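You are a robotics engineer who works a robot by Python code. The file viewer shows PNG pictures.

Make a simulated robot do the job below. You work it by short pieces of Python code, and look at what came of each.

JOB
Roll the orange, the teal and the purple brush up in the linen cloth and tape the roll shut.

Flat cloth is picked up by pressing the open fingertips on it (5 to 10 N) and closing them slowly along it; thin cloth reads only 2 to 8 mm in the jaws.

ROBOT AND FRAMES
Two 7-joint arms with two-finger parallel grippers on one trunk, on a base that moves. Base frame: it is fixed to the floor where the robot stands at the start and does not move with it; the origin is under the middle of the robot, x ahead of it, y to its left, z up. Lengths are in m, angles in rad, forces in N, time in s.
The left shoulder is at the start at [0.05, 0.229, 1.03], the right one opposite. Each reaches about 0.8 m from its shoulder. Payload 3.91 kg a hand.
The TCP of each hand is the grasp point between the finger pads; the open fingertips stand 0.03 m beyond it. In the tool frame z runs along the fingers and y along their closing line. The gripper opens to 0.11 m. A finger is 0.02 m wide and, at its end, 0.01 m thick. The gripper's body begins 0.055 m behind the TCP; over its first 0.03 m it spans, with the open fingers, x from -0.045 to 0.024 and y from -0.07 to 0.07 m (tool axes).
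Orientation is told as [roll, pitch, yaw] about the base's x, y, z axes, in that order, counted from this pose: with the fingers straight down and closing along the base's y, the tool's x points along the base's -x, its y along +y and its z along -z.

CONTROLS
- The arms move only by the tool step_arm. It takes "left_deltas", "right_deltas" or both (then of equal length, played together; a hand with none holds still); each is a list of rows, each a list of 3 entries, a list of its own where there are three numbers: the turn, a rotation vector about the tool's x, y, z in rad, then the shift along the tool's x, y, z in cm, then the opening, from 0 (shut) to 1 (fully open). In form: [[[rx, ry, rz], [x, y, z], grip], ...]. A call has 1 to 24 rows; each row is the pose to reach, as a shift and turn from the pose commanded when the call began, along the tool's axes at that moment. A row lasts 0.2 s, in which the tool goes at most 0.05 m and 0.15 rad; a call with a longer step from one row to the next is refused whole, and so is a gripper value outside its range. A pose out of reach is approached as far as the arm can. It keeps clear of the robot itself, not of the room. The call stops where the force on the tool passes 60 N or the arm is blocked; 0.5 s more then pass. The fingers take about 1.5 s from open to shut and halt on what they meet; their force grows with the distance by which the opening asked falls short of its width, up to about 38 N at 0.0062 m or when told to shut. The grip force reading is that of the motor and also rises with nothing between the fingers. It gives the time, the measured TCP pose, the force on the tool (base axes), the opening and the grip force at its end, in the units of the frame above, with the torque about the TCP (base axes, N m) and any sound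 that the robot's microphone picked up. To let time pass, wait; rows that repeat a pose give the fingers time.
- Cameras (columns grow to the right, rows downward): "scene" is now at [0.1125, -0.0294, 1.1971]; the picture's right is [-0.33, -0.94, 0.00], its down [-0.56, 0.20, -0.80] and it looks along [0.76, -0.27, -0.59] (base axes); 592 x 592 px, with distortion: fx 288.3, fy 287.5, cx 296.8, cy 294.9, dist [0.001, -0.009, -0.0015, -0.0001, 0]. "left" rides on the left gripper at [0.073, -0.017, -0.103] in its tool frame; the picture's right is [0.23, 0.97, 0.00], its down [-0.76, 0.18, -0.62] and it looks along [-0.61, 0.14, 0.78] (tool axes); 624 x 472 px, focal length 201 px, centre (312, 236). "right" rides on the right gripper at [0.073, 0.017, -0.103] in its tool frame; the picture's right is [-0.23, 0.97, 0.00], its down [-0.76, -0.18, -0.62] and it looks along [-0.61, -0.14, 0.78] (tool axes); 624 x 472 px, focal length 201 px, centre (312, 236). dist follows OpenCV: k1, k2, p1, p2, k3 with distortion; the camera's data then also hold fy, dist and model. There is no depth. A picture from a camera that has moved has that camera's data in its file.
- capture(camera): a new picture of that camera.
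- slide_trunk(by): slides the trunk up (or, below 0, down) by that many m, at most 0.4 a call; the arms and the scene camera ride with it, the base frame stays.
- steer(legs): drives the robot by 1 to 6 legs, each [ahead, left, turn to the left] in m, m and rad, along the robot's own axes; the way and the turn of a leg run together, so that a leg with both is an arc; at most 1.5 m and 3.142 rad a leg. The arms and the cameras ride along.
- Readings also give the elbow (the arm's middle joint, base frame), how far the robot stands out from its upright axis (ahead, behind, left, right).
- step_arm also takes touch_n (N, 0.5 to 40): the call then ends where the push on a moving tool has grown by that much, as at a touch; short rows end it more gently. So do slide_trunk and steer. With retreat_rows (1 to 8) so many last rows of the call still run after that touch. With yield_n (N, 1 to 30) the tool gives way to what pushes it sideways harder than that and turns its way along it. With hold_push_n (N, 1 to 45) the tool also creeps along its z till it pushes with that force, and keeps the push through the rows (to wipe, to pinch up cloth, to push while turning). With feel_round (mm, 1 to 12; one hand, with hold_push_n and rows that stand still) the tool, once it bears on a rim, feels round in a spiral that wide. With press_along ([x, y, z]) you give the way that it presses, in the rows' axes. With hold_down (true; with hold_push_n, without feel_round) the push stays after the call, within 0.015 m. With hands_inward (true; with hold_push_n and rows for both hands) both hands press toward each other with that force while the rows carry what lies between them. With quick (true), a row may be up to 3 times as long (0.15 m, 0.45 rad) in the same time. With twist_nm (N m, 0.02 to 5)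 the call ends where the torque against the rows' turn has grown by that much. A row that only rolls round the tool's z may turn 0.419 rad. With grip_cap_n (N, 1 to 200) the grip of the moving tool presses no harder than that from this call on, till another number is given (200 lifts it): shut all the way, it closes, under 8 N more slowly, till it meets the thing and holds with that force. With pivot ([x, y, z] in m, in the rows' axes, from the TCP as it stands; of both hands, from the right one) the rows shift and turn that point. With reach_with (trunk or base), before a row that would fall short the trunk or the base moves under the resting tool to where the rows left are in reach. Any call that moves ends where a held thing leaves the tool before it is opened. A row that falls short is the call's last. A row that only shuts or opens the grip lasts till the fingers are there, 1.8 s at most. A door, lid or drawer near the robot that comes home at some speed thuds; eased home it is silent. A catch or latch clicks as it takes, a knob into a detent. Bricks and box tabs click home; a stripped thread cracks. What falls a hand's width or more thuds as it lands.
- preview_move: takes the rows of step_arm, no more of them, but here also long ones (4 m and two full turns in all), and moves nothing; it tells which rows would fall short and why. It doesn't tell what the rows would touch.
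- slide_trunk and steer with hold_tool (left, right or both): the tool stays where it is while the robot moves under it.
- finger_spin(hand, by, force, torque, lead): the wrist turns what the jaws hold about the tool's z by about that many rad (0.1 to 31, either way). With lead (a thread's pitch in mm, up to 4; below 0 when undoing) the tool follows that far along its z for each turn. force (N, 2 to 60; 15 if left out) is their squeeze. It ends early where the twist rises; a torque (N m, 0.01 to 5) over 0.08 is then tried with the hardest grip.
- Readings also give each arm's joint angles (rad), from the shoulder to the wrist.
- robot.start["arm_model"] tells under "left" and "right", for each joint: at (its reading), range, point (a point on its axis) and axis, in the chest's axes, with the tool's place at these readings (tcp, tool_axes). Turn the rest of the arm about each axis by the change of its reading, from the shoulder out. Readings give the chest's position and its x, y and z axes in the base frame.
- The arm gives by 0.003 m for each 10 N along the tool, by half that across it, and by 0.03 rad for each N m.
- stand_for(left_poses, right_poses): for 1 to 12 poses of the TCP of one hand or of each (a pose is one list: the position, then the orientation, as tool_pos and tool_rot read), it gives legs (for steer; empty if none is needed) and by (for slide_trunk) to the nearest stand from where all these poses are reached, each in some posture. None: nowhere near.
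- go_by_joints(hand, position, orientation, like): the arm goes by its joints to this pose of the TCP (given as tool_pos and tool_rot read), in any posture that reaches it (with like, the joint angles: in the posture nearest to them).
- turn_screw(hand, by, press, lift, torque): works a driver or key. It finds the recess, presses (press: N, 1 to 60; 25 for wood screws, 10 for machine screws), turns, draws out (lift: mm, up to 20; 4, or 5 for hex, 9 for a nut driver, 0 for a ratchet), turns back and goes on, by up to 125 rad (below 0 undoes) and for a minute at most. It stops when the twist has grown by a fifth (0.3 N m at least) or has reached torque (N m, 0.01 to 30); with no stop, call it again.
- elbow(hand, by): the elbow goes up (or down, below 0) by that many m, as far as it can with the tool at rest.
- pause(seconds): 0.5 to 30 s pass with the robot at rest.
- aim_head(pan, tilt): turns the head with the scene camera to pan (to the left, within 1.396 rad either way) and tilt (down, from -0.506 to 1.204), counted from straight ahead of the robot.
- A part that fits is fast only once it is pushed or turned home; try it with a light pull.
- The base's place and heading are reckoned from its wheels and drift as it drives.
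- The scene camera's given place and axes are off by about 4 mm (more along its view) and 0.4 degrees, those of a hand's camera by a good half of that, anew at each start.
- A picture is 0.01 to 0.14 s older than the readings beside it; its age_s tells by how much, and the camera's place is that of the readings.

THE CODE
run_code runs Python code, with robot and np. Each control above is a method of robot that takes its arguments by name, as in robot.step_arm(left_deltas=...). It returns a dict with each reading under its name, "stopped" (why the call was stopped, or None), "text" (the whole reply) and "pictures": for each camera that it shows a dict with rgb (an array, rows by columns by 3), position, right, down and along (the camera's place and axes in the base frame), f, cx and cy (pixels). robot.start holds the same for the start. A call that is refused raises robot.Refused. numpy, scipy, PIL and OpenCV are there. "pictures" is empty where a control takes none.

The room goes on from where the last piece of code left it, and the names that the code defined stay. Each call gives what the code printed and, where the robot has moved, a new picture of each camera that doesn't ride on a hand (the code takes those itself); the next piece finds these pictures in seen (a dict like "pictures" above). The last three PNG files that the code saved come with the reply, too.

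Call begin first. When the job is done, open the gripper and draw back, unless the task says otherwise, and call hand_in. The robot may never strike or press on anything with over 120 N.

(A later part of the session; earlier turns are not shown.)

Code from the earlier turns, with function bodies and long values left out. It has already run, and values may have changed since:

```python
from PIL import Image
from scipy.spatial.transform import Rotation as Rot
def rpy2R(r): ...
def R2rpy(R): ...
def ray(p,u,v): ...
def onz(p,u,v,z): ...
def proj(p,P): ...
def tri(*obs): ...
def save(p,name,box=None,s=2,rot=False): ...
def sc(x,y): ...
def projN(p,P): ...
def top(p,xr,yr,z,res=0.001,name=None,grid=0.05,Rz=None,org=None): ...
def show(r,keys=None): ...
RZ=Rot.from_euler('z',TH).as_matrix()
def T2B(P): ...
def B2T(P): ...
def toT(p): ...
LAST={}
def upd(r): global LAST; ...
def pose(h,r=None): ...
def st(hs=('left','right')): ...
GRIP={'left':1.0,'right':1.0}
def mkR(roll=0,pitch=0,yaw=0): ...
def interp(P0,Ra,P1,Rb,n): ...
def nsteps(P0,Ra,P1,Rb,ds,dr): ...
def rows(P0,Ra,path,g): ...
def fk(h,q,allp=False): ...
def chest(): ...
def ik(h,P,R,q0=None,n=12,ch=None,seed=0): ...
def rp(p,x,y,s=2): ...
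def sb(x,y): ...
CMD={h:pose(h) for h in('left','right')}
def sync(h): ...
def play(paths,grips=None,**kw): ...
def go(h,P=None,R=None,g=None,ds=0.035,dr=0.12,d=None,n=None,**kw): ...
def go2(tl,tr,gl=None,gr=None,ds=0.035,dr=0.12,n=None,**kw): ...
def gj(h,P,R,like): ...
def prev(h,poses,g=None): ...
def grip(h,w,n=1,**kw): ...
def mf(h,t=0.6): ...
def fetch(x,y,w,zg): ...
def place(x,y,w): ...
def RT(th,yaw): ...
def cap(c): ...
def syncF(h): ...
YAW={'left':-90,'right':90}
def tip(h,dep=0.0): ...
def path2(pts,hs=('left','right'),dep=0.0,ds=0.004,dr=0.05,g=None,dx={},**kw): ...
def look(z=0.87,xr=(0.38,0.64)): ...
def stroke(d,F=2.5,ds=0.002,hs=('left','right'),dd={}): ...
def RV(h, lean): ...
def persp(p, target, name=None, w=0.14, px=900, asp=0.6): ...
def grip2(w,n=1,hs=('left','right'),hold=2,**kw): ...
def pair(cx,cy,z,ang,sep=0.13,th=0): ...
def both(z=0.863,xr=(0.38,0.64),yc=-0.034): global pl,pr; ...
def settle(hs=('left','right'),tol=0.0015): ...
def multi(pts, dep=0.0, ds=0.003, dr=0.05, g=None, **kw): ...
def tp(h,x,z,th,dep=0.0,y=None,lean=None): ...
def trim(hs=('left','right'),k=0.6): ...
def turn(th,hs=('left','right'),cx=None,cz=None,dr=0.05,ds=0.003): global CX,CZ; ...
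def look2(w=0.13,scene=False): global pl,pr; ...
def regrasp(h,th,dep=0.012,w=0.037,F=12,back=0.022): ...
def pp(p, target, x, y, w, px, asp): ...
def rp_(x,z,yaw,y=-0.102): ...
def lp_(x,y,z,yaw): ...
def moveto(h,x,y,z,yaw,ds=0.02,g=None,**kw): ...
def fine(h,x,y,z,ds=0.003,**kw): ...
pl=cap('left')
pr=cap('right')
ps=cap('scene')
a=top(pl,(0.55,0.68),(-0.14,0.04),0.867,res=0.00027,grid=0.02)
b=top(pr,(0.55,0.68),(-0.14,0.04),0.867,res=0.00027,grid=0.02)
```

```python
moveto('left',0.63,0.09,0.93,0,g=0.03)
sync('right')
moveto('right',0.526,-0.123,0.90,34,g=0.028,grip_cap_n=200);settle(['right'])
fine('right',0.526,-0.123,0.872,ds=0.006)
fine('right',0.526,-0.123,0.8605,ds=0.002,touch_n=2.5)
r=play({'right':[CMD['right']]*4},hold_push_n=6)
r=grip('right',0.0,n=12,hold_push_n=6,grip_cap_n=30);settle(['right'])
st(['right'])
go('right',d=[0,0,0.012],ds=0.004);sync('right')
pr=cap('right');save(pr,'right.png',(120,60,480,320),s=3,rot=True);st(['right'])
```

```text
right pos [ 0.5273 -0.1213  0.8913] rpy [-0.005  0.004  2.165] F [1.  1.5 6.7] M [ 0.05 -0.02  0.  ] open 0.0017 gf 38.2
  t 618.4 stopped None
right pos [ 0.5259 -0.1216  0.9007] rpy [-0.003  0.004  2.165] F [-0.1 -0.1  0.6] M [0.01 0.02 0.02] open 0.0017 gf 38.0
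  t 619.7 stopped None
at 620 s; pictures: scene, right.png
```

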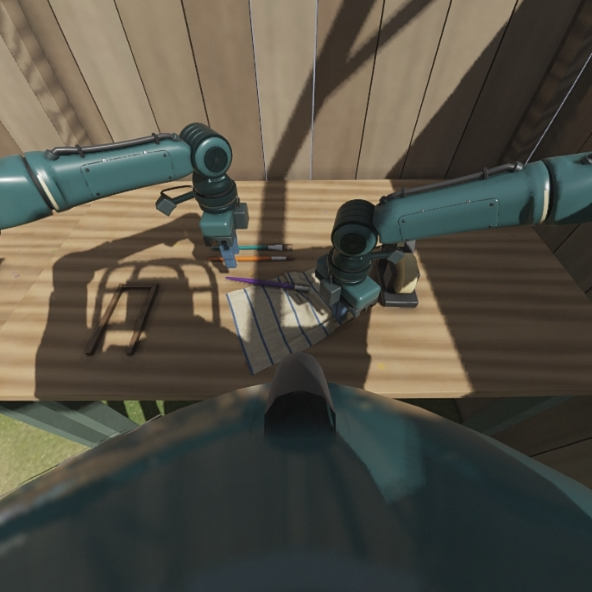

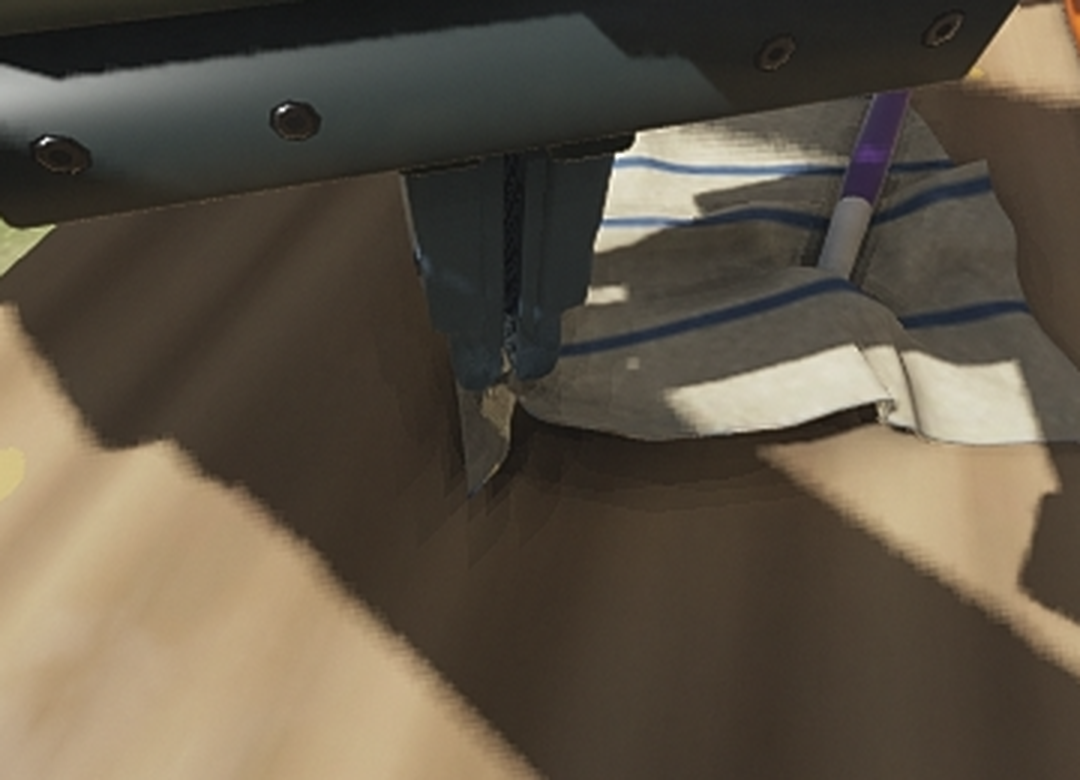

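```python
def hp(h,x,y,z,yaw=0,th=0,dep=0.0):
    R=Rot.from_euler('z',np.radians(yaw)).as_matrix()@RT(th,YAW[h])
    return np.array([x,y,z])-(0.03-dep)*R[:,2],R
def gotip(h,x,y,z,yaw=0,th=0,dep=0.0,ds=0.006,dr=0.07,g=None,**kw):
    P,R=hp(h,x,y,z,yaw,th,dep);o=np.array([0,0,0.03-dep]);P0,R0=CMD[h]
    n=nsteps(P0+R0@o,R0,P+R@o,R,ds,dr)
    return play({h:[(p-r@o,r) for p,r in interp(P0+R0@o,R0,P+R@o,R,n)]},{h:None if g is None else g/0.11},**kw)
print(YAW, np.round(hp('right',.526,-.122,.87,34,0)[1]-CMD['right'][1],2).tolist())
gotip('right',0.526,-0.122,0.878,34,-40)
moveto('left',0.612,0.02,0.905,-7,g=0.024);settle(['left'])
pl=cap('left');ps=cap('scene')
a=top(pl,(0.55,0.66),(-0.14,0.14),0.867,res=0.00027,grid=0.02);b=top(ps,(0.55,0.66),(-0.14,0.14),0.867,res=0.00027,grid=0.02)
Image.fromarray(np.vstack([a,b])).save('a.png');st()
```

```text
{'left': -90, 'right': 90} [[-0.0, -0.0, -0.0], [-0.0, 0.0, 0.0], [-0.0, 0.0, -0.0]]
left pos [0.6139 0.0204 0.9343] rpy [-0.002 -0.005 -1.701] F [ 0.5 -0.4 -1. ] M [ 0.03  0.03 -0.03] open 0.0236 gf 0.1
right pos [ 0.5117 -0.1325  0.9016] rpy [-6.940e-01 -1.000e-03  2.165e+00] F [1.2 0.6 0.2] M [-0.01  0.02 -0.01] open 0.0017 gf 38.5
  t 623.9 stopped None
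at 624 s; pictures: scene, a.png
```

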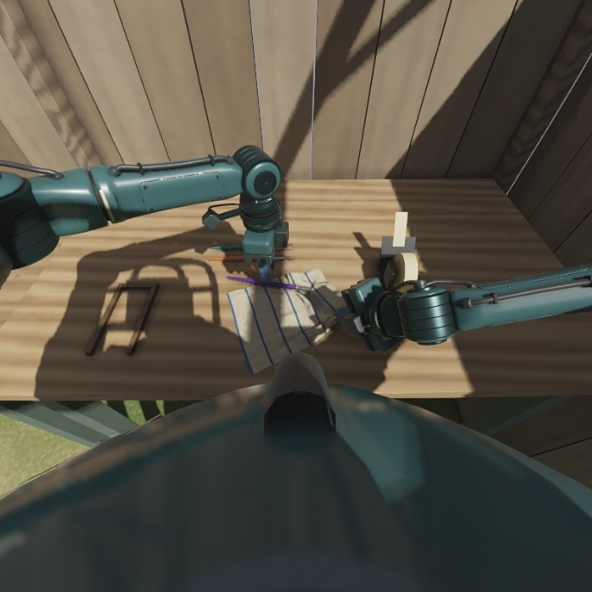

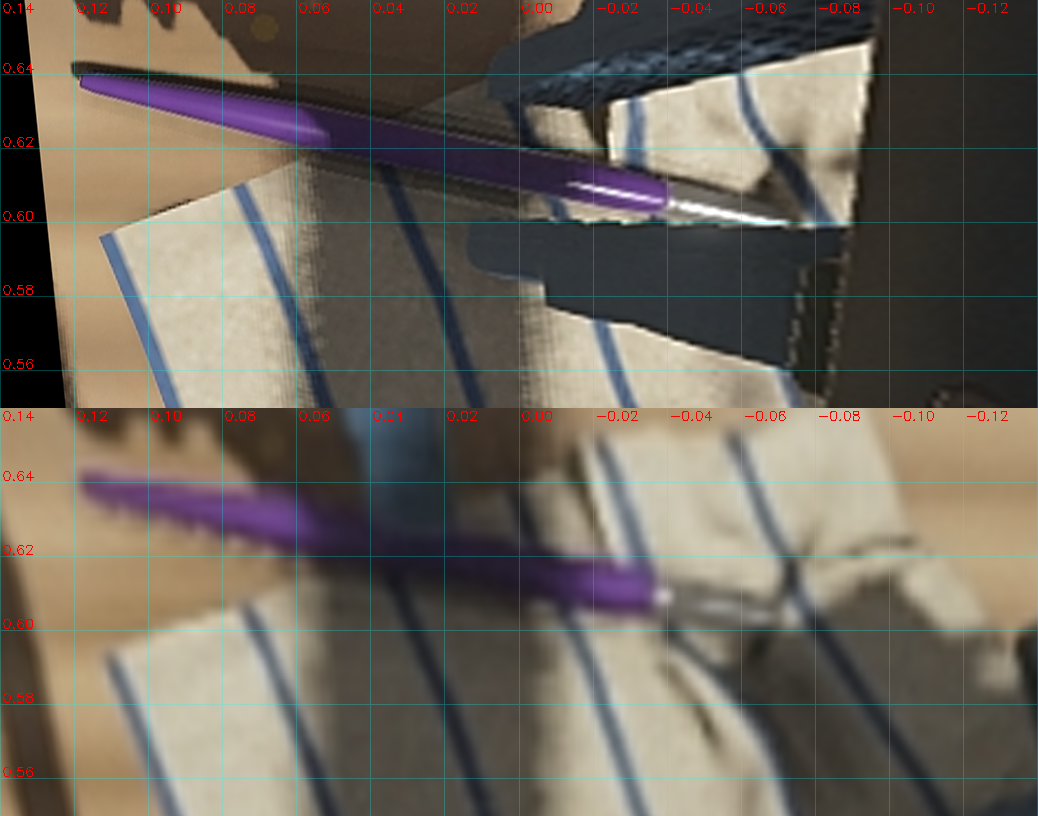

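```python
moveto('left',0.6105,-0.024,0.885,-11,g=0.021,ds=0.012);settle(['left'])
fine('left',0.6105,-0.024,0.8648,touch_n=2)
print(tip('left'))
grip('left',0.004,n=8,grip_cap_n=30);settle(['left']);st(['left'])
go('left',d=[-0.004,0,0.022],ds=0.004)
pl=cap('left');save(pl,'left.png',(150,100,480,300),s=3.3)
pr=cap('right');save(pr,'right.png',s=1.8,rot=True);st()
```

```text
[ 0.6106 -0.0254  0.8663]
left pos [ 0.6106 -0.0254  0.8962] rpy [ 0.002 -0.004 -1.772] F [ 0.1 -0.5  0.3] M [-0.01 -0.03  0.02] open 0.01 gf 28.8
  t 630.8 stopped None
left pos [ 0.6076 -0.0248  0.9182] rpy [ 0.002 -0.004 -1.772] F [-0.7 -0.2  0. ] M [0.03 0.02 0.01] open 0.01 gf 28.5
right pos [ 0.5117 -0.1326  0.9016] rpy [-6.940e-01 -1.000e-03  2.165e+00] F [ 0.4 -0.  -0.7] M [-0.    0.02 -0.03] open 0.0017 gf 38.3
  t 632.5 stopped None
at 632 s; pictures: scene, left.png, right.png
```

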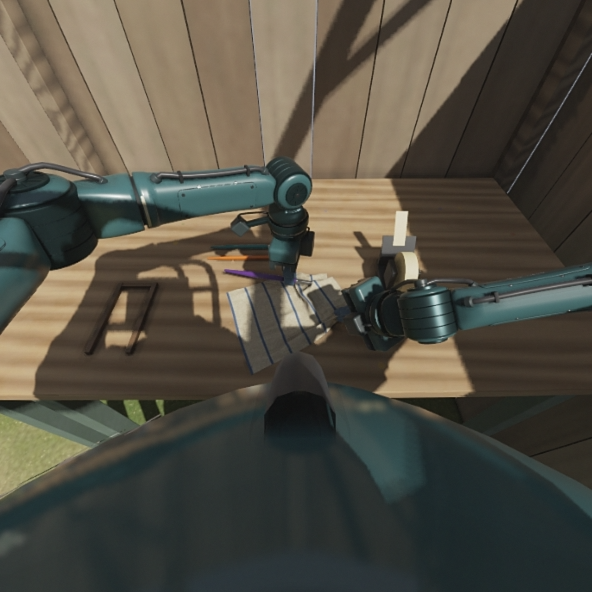

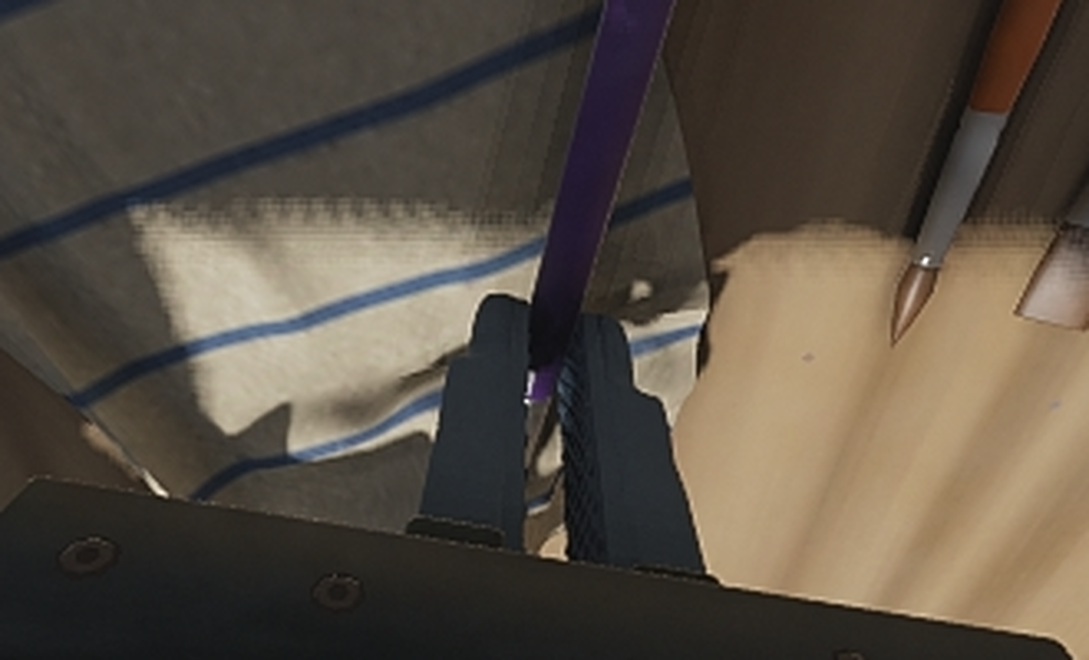

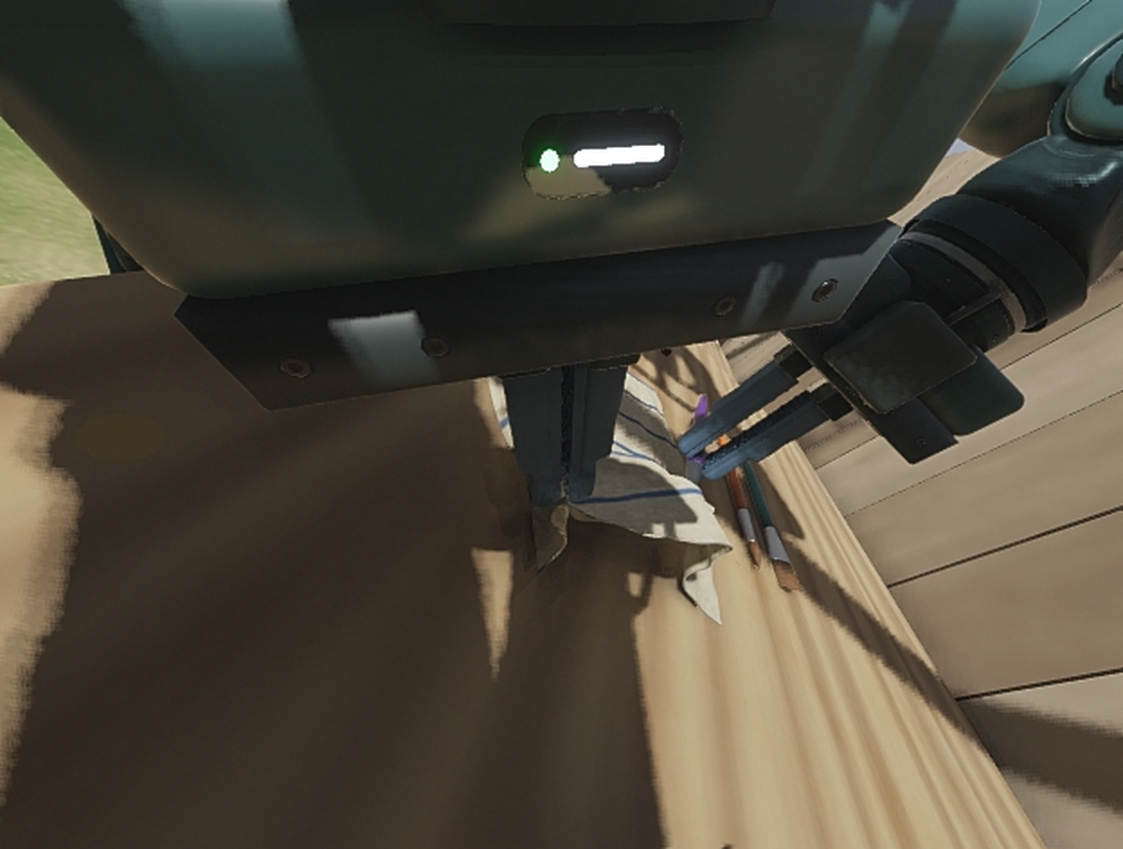

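```python
J=np.array([0.600,-0.072,0.893])
def atJ(J,yaw,th=15,L=0.048):
    a=np.radians(yaw);p=J+L*np.array([-np.sin(a),np.cos(a),0]);return gotip('left',*p,yaw,th,dep=0.003,ds=0.004,touch_n=5)
gotip('right',0.528,-0.119,0.893,34,-45)
atJ(J,10);atJ(J,32)
st()
pd=-np.array([np.cos(np.radians(33)),np.sin(np.radians(33)),0])
for k in range(4):
    r=go('right',d=pd*0.005,ds=0.001,touch_n=4)
    f=mf('right');print(k,tip('right').round(4),f,(RZ.T@LAST['left_force']).round(1),LAST['left_opening'])
    if r['stopped'] or np.linalg.norm(f)>5: break
pr=cap('right');save(pr,'right.png',(120,100,400,300),s=4,rot=True)
pl=cap('left');save(pl,'left.png',(150,100,480,300),s=3.3)
```

```text
left pos [ 0.5809 -0.0247  0.9174] rpy [-0.265 -0.004 -1.019] F [ 0.2  0.1 -1.2] M [0.01 0.01 0.  ] open 0.01 gf 28.7
right pos [ 0.5127 -0.1305  0.9132] rpy [-0.784 -0.     2.165] F [-0.   0.1 -0.8] M [-0.    0.02 -0.03] open 0.0017 gf 37.9
  t 637.2 stopped None
0 [ 0.5252 -0.1208  0.8931] [ 0.05  0.33 -0.36] [ 0.4 -0.5  0.6] 0.01
1 [ 0.5206 -0.124   0.8926] [ 0.57  0.59 -0.02] [-0.6 -0.5  0.4] 0.01
2 [ 0.5159 -0.1257  0.8923] [ 0.1   0.32 -0.05] [ 0.1 -0.6  0.3] 0.01
3 [ 0.5124 -0.129   0.8922] [ 0.23  0.48 -0.29] [-0.5 -0.   0. ] 0.01
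at 646 s; pictures: scene, right.png, left.png
```

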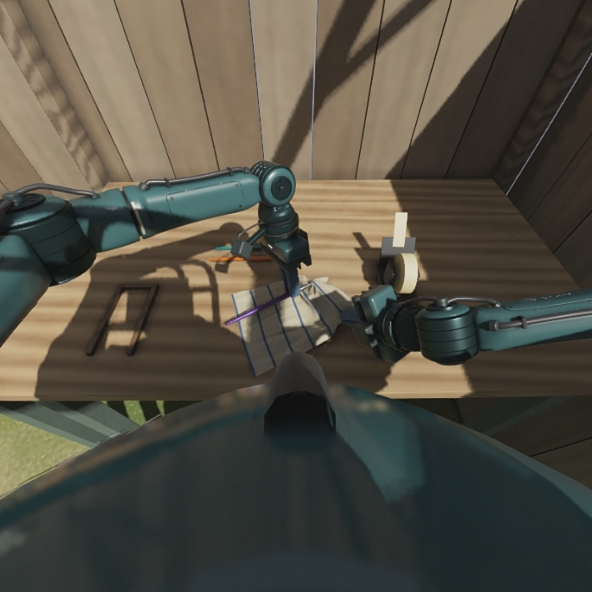

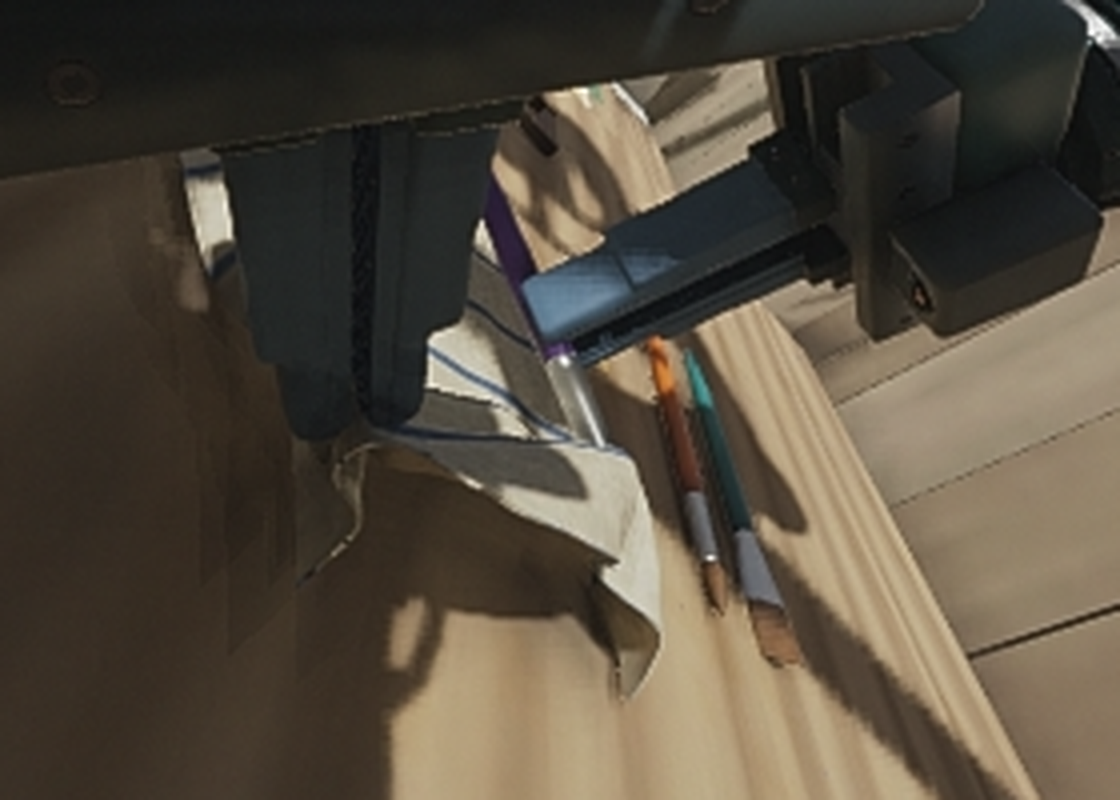

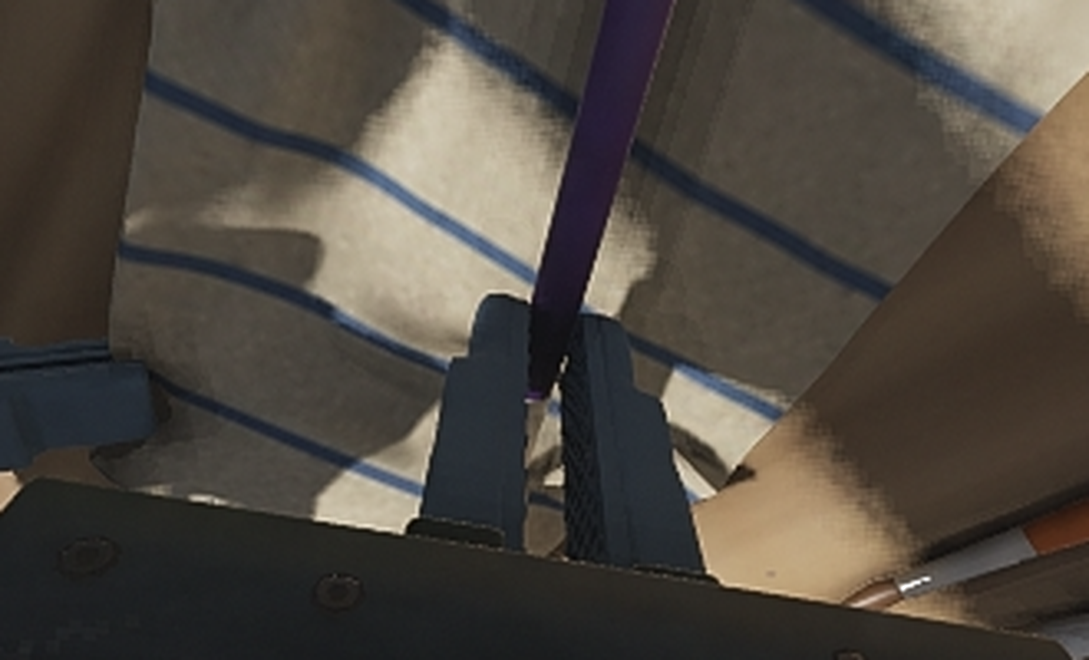

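```python
for k in range(6):
    r=go('right',d=pd*0.005,ds=0.001,touch_n=4)
    f=mf('right');print(k,tip('right').round(4),f,(RZ.T@LAST['left_force']).round(1),LAST['left_opening'])
    if r['stopped'] or np.linalg.norm(f)>5: break
pr=cap('right');save(pr,'right.png',(120,100,400,300),s=4,rot=True)
pl=cap('left');save(pl,'left.png',(150,100,480,300),s=3.3)
```

```text
0 [ 0.5083 -0.1334  0.8931] [-0.14 -0.13  0.19] [ 0.5  0.3 -1.3] 0.01
1 [ 0.5053 -0.1353  0.8923] [ 0.18  0.25 -0.38] [ 0.1  0.  -0.1] 0.01
2 [ 0.4995 -0.1381  0.8916] [ 0.28  0.28 -0.19] [-0.9  0.   0.5] 0.01
3 [ 0.4964 -0.1397  0.8925] [ 0.58  0.73 -0.3 ] [-0.7 -1.4 -0.3] 0.01
4 [ 0.4914 -0.1418  0.8911] [ 0.13  0.42 -0.11] [-0.7  0.2 -0.5] 0.01
5 [ 0.488  -0.1458  0.8921] [0.31 0.61 0.25] [-0.4  0.6 -0.3] 0.01
at 658 s; pictures: scene, right.png, left.png
```

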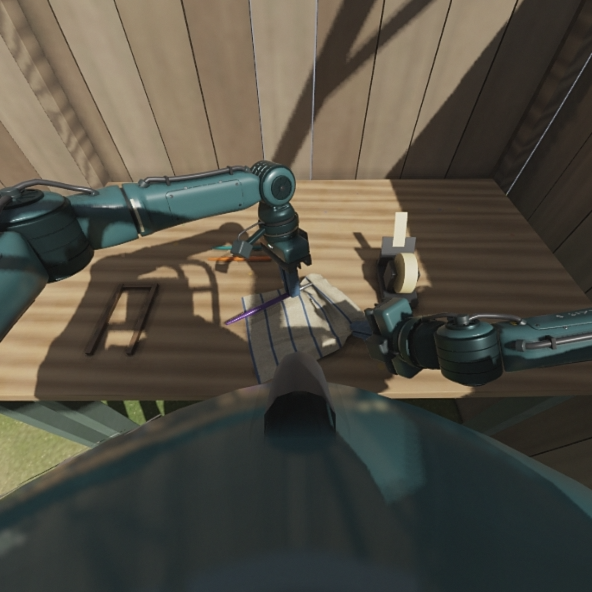

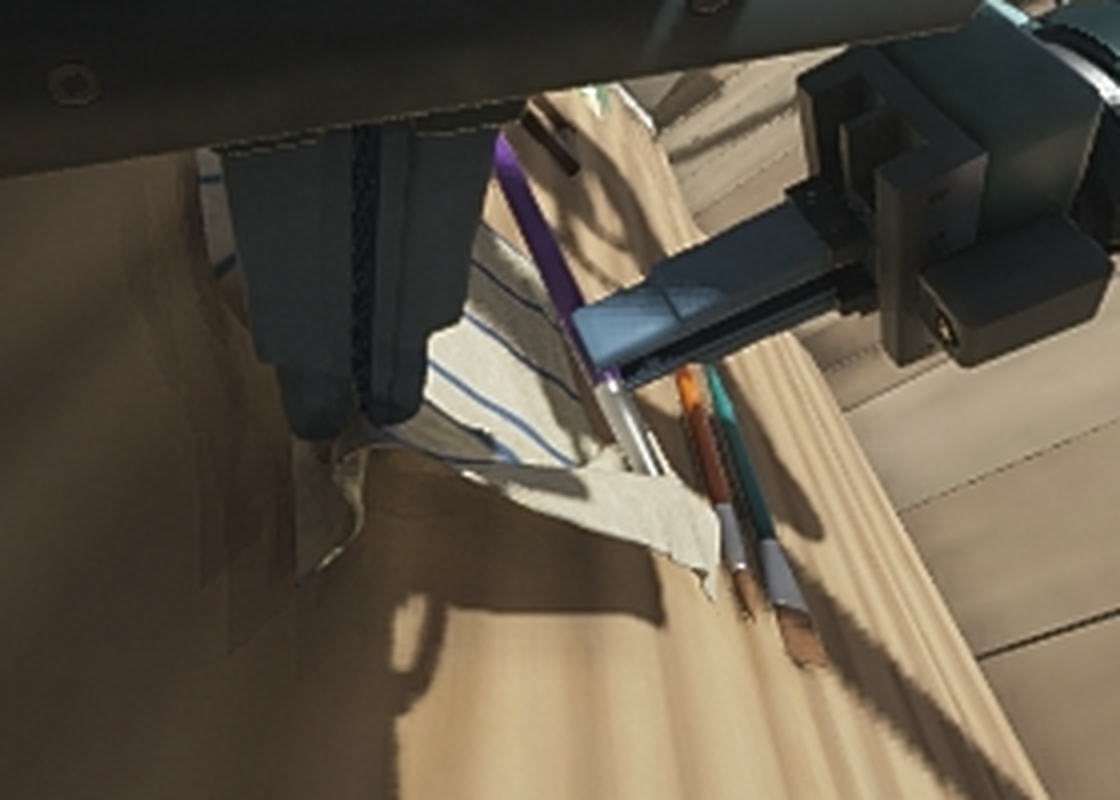

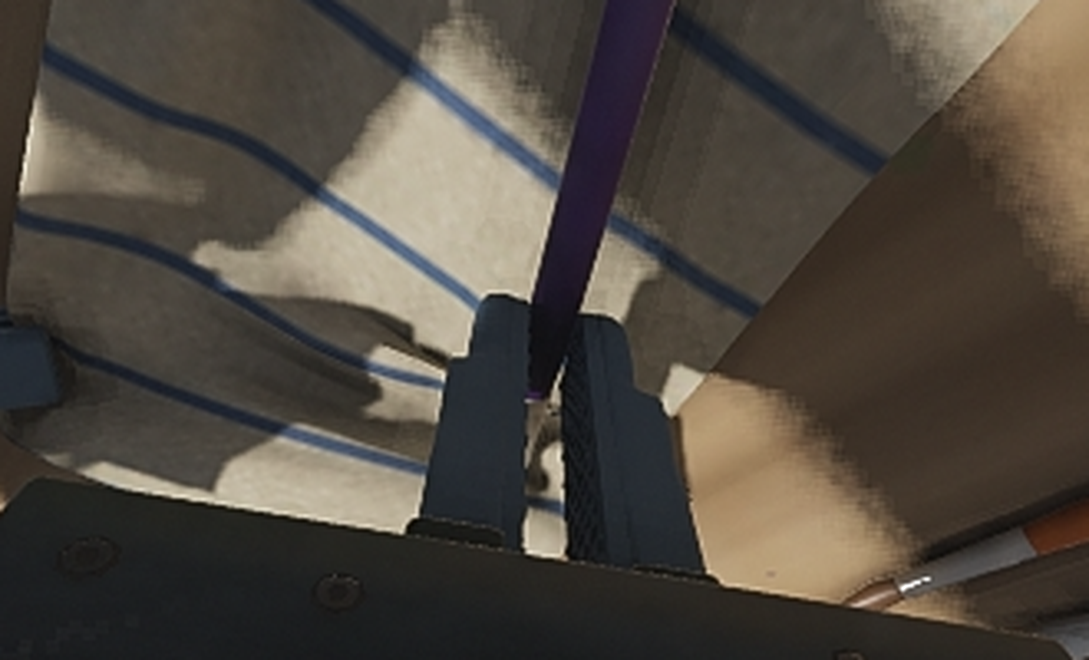

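```python
for k in range(5):
    r=go('left',d=-pd*0.009,ds=0.0015,touch_n=3)
    f=mf('left');print(k,tip('left').round(4),f,(RZ.T@LAST['right_force']).round(1),LAST['left_opening'])
    if r['stopped'] or np.linalg.norm(f)>5: break
pr=cap('right');save(pr,'right.png',(120,100,400,300),s=4,rot=True)
pl=cap('left');save(pl,'left.png',(100,100,480,330),s=3)
```

```text
0 [ 0.5815 -0.0254  0.8903] [-0.23  0.01 -0.36] [ 0.2  0.1 -0.4] 0.01
1 [ 0.5889 -0.0199  0.8896] [-0.25 -0.2  -0.14] [ 1.5 -0.1 -0.1] 0.01
2 [ 0.5976 -0.0147  0.8894] [ 0.08  0.11 -0.11] [-0.8  0.5  1. ] 0.01
3 [ 0.6029 -0.0098  0.8893] [-0.03 -0.13 -0.04] [ 0.2 -0.1  0.4] 0.01
4 [ 0.6116 -0.0049  0.8895] [-0.2   0.25 -0.2 ] [-0.2 -0.  -0.9] 0.01
at 669 s; pictures: scene, right.png, left.png
```

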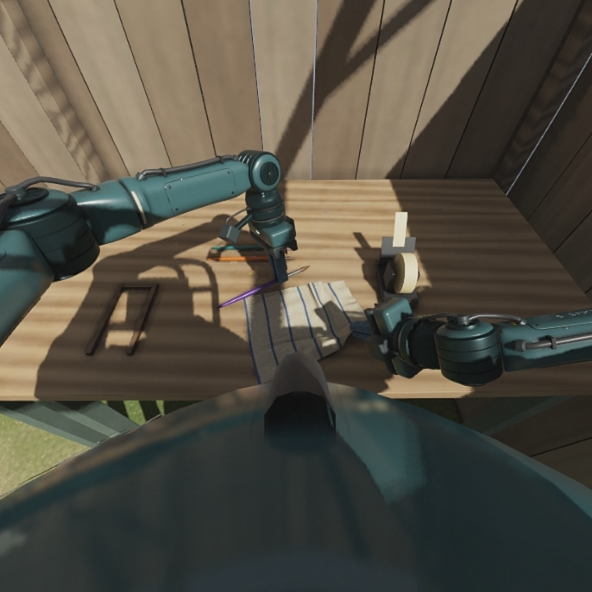

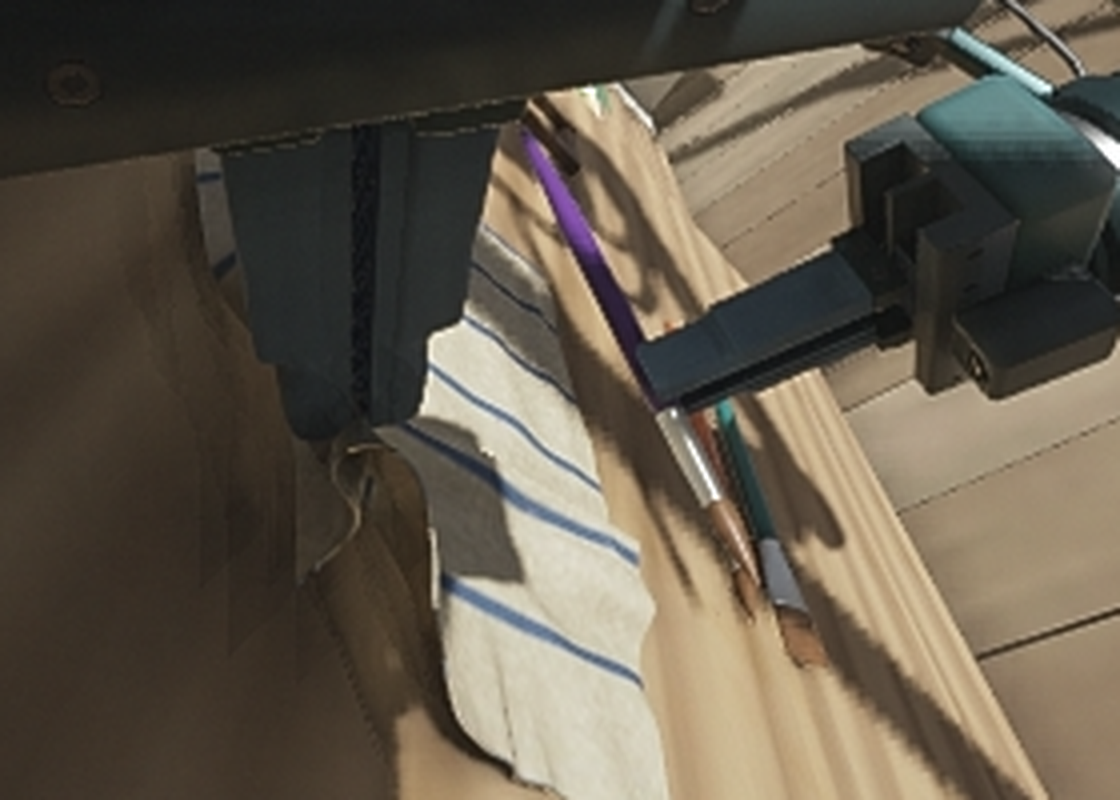

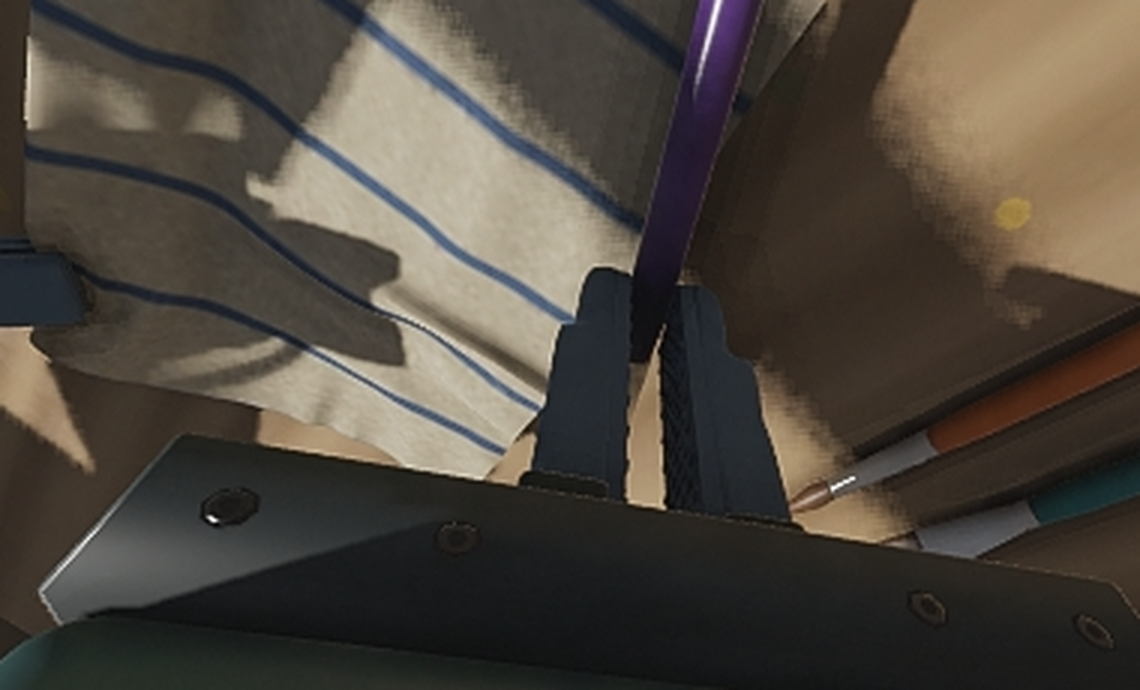

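```python
gotip('left',0.64,0.02,0.905,15,5,dep=0.003,ds=0.012)
gotip('left',0.778,0.05,0.905,0,0,dep=0.003,ds=0.015)
gotip('left',0.778,0.05,0.876,0,0,dep=0.003,ds=0.006)
grip('left',0.004,n=2,grip_cap_n=10)
r=go('left',d=[0,0,-0.011],ds=0.001,touch_n=1.2)
print(tip('left'))
grip('left',0.022,n=5,grip_cap_n=200);settle(['left'])
go('left',d=[0,0,0.05],ds=0.008);sync('left')
moveto('left',0.56,0.16,0.94,0,ds=0.03)
gotip('right',0.478,-0.150,0.885,20,-20)
gotip('right',0.468,-0.150,0.868,10,0)
ps=cap('scene');top(ps,(0.36,0.80),(-0.22,0.2),0.862,res=0.00045,grid=0.02,name='b.png')
pr=cap('right');save(pr,'right.png',s=1.6,rot=True)
pl=cap('left');save(pl,'left.png',s=1.6,rot=True)
```

```text
OFF left [-0.0467 -0.0072  0.0011] 0.091 .189]
trunk travel left (down, up): [-0.425, 0.078]
robot x, y, heading: [0.2646, -0.1855, -0.201]
stands out: [0.693, 0.295, 0.295, 0.539]
chest position: [0.2661, -0.1862, 1.2048]
chest axes: [[0.9806, -0.1958, 0.0], [0.1958, 0.9806, -0.0002], [0.0001, 0.0002, 1.0]]
head pan, tilt: [-0.002, 0.901]
OFF left [-0.0494 -0.0089  0.0112] 0.093 2, -4.189]
trunk travel left (down, up): [-0.425, 0.078]
robot x, y, heading: [0.2646, -0.1855, -0.201]
stands out: [0.69, 0.295, 0.295, 0.54]
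chest position: [0.2656, -0.1863, 1.2033]
chest axes: [[0.9806, -0.1959, 0.0001], [0.1959, 0.9806, 0.0], [-0.0001, 0.0, 1.0]]
head pan, tilt: [-0.002, 0.901]
OFF left [-0.0492 -0.009   0.0113] 0.093 f: [1.92, -4.189]
trunk travel left (down, up): [-0.425, 0.078]
robot x, y, heading: [0.2646, -0.1855, -0.201]
stands out: [0.69, 0.295, 0.295, 0.54]
chest position: [0.2657, -0.1864, 1.2033]
chest axes: [[0.9806, -0.1959, 0.0], [0.1959, 0.9806, 0.0], [0.0, 0.0, 1.0]]
head pan, tilt: [-0.002, 0.901]
OFF left [-0.0507 -0.0079  0.012 ] 0.093 9]
trunk travel left (down, up): [-0.425, 0.078]
robot x, y, heading: [0.2646, -0.1855, -0.201]
stands out: [0.688, 0.295, 0.295, 0.539]
chest position: [0.267, -0.1862, 1.2048]
chest axes: [[0.9806, -0.1959, -0.0001], [0.1959, 0.9806, -0.0001], [0.0001, 0.0001, 1.0]]
head pan, tilt: [-0.002, 0.901]
[0.7265 0.0418 0.874 ]
OFF left [-0.0507 -0.0082  0.0119] 0.093 [1.745, -4.189]
trunk travel left (down, up): [-0.425, 0.078]
robot x, y, heading: [0.2646, -0.1856, -0.201]
stands out: [0.688, 0.295, 0.295, 0.539]
chest position: [0.2669, -0.1862, 1.2048]
chest axes: [[0.9806, -0.1959, 0.0], [0.1959, 0.9806, 0.0], [0.0, 0.0, 1.0]]
head pan, tilt: [-0.002, 0.901]
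OFF left [-0.05   -0.0068  0.0105] 0.09 : [1.92, -4.014]
trunk travel left (down, up): [-0.425, 0.078]
robot x, y, heading: [0.2646, -0.1856, -0.201]
stands out: [0.69, 0.295, 0.295, 0.539]
chest position: [0.2669, -0.1866, 1.2065]
chest axes: [[0.9806, -0.1959, 0.0], [0.1959, 0.9806, 0.0], [0.0, 0.0, 1.0]]
head pan, tilt: [-0.002, 0.901]
at 686 s; pictures: scene, b.png, right.png, left.png
```

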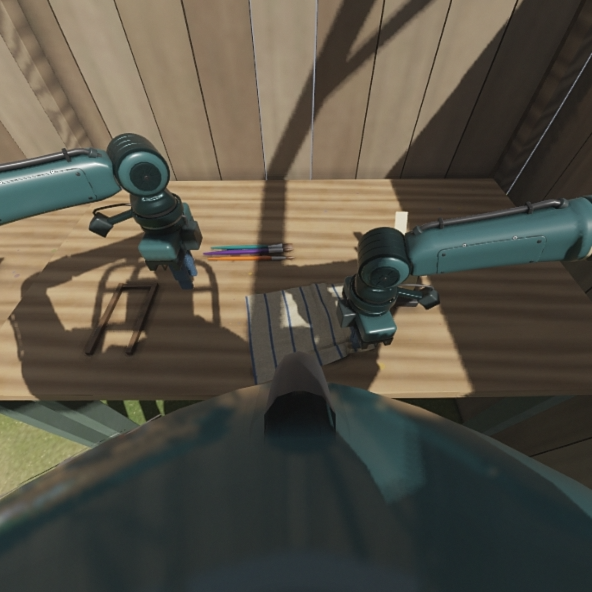

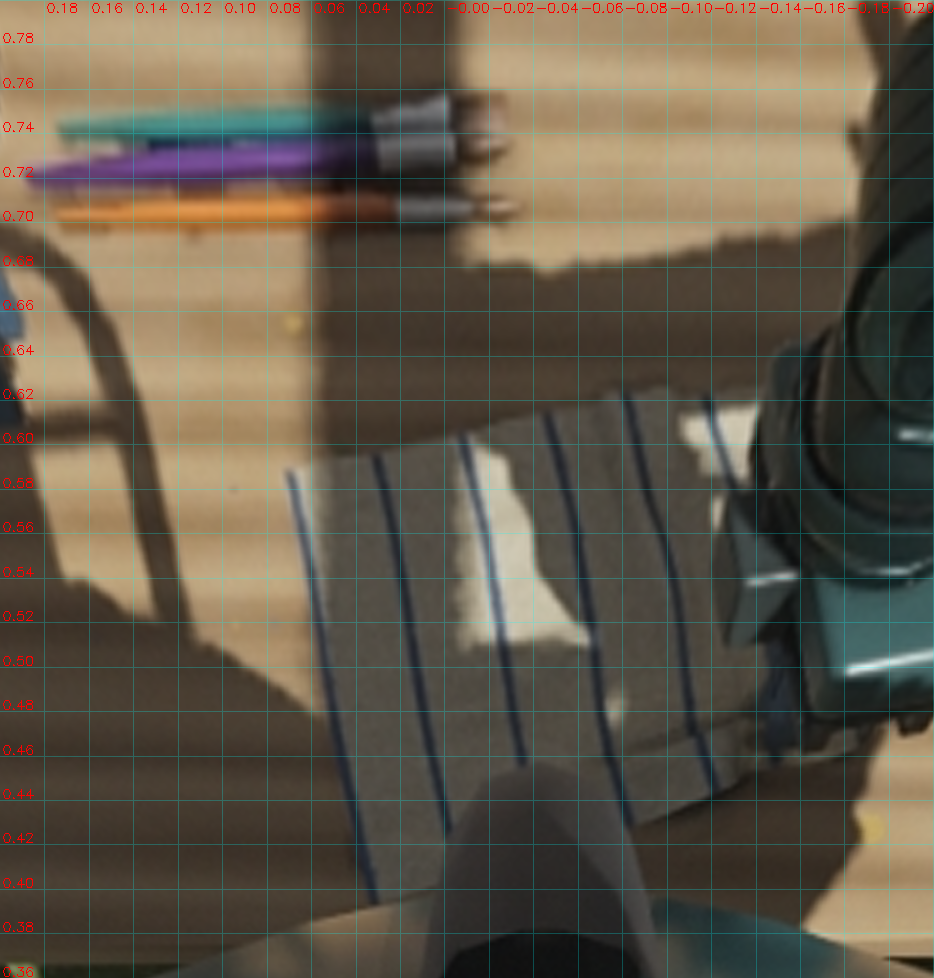

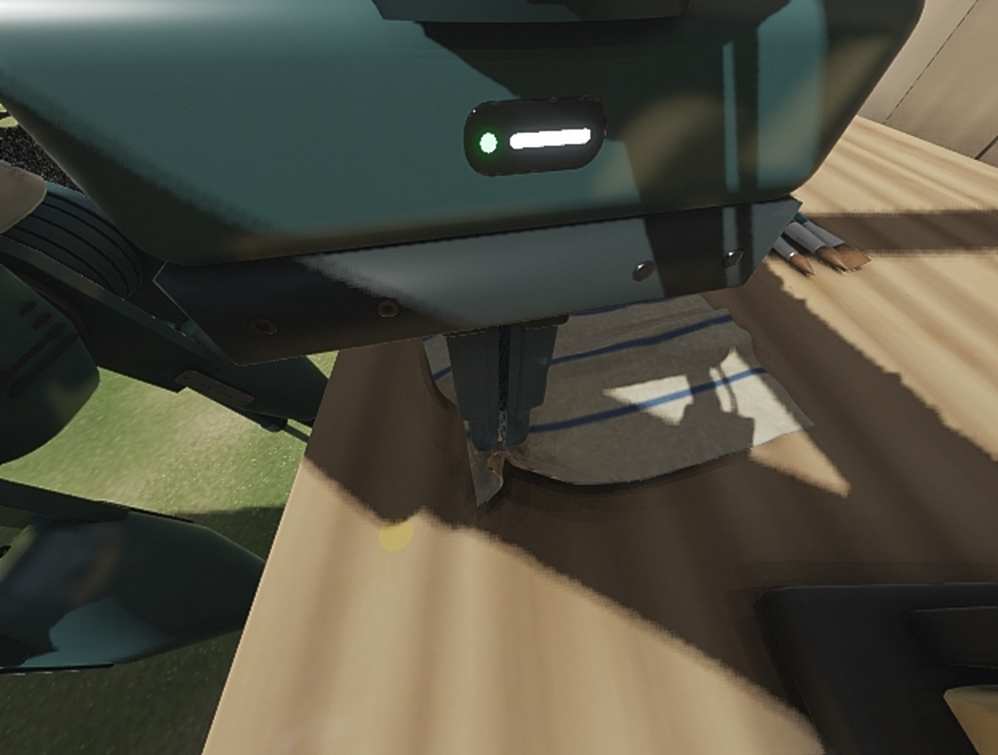

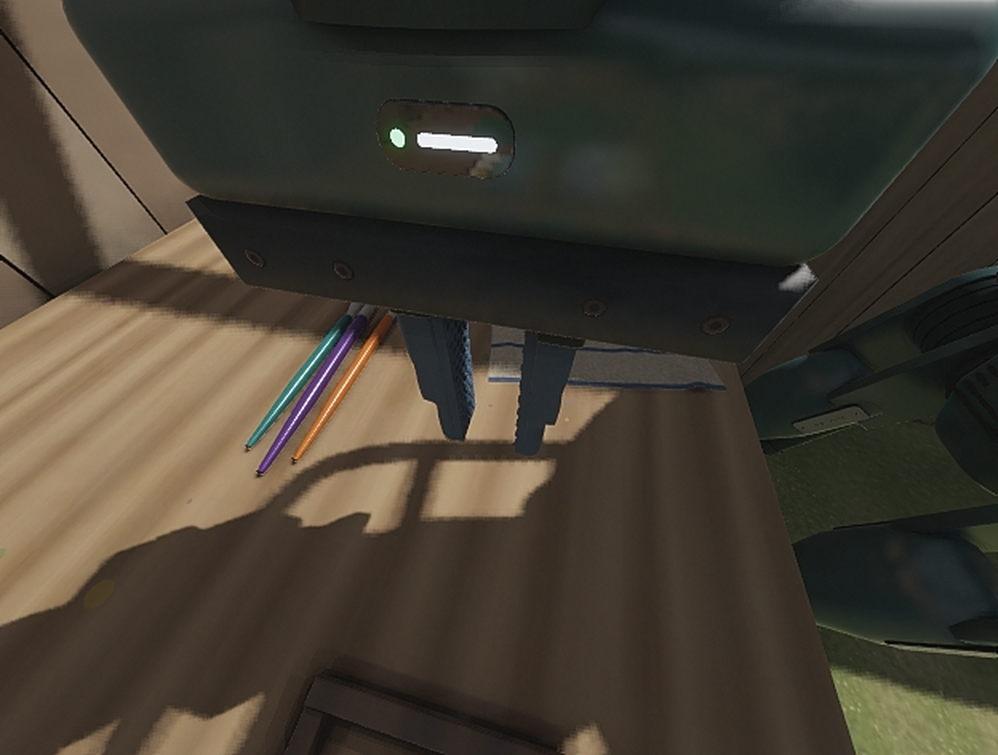

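```python
def play(paths,grips=None,**kw):
    grips=grips or {}
    n=max(len(p) for p in paths.values());G={}
    for h in paths:
        paths[h]=list(paths[h])+[paths[h][-1]]*(n-len(paths[h]))
        g=grips.get(h); g=GRIP[h] if g is None else g
        g=list(g) if hasattr(g,'__len__') else [g]*n
        G[h]=g+[g[-1]]*(n-len(g))
    for i in range(0,n,24):
        a={h+'_deltas':rows(*CMD[h],paths[h][i:i+24],G[h][i:i+24]) for h in paths}
        r=upd(robot.step_arm(**a,**kw));bad=False
        for h in paths:
            CMD[h]=paths[h][i:i+24][-1];GRIP[h]=G[h][i:i+24][-1]
            P1,R1=pose(h);e=np.linalg.norm(P1-CMD[h][0]);er=Rot.from_matrix(R1.T@CMD[h][1]).magnitude()
            if r['stopped'] or 'hold_push_n' in kw: sync(h)
            elif e>0.005 or er>0.04:
                print('OFF',h,(P1-CMD[h][0]).round(4),round(er,3))
                if e>0.010 or er>0.07: bad=True;sync(h)
        if bad: raise RuntimeError('fell short: '+r['text'][:600])
        if r['stopped']: print('STOP:',r['stopped'][:90]);break
    return r
sync('right');sync('left')
go('right',d=[0,0,-0.008],ds=0.002,touch_n=2)
play({'right':[CMD['right']]*3},hold_push_n=2.5)
grip('right',0.04,n=14,hold_push_n=2.5,grip_cap_n=200);settle(['right'])
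go('right',d=[0,0,0.07],ds=0.012);sync('right')
moveto('right',0.50,-0.16,0.97,0,g=0.06);moveto('left',0.50,0.10,0.97,0,g=0.06)
def flat(xr=(0.38,0.66),yr=(-0.22,0.14),z=0.862,res=0.00045):
    global pl,pr,ps
    pl=cap('left');pr=cap('right');ps=cap('scene')
    Image.fromarray(np.hstack([top(pl,xr,yr,z,res=res,grid=0.02),top(pr,xr,yr,z,res=res,grid=0.02)])).save('a.png')
    top(ps,xr,yr,z,res=res*0.8,grid=0.02,name='b.png')
flat()
```

```text
STOP: stopped in row 5 (right hand): the force on the tool changed by as much as was asked; the
at 696 s; pictures: scene, a.png, b.png
```

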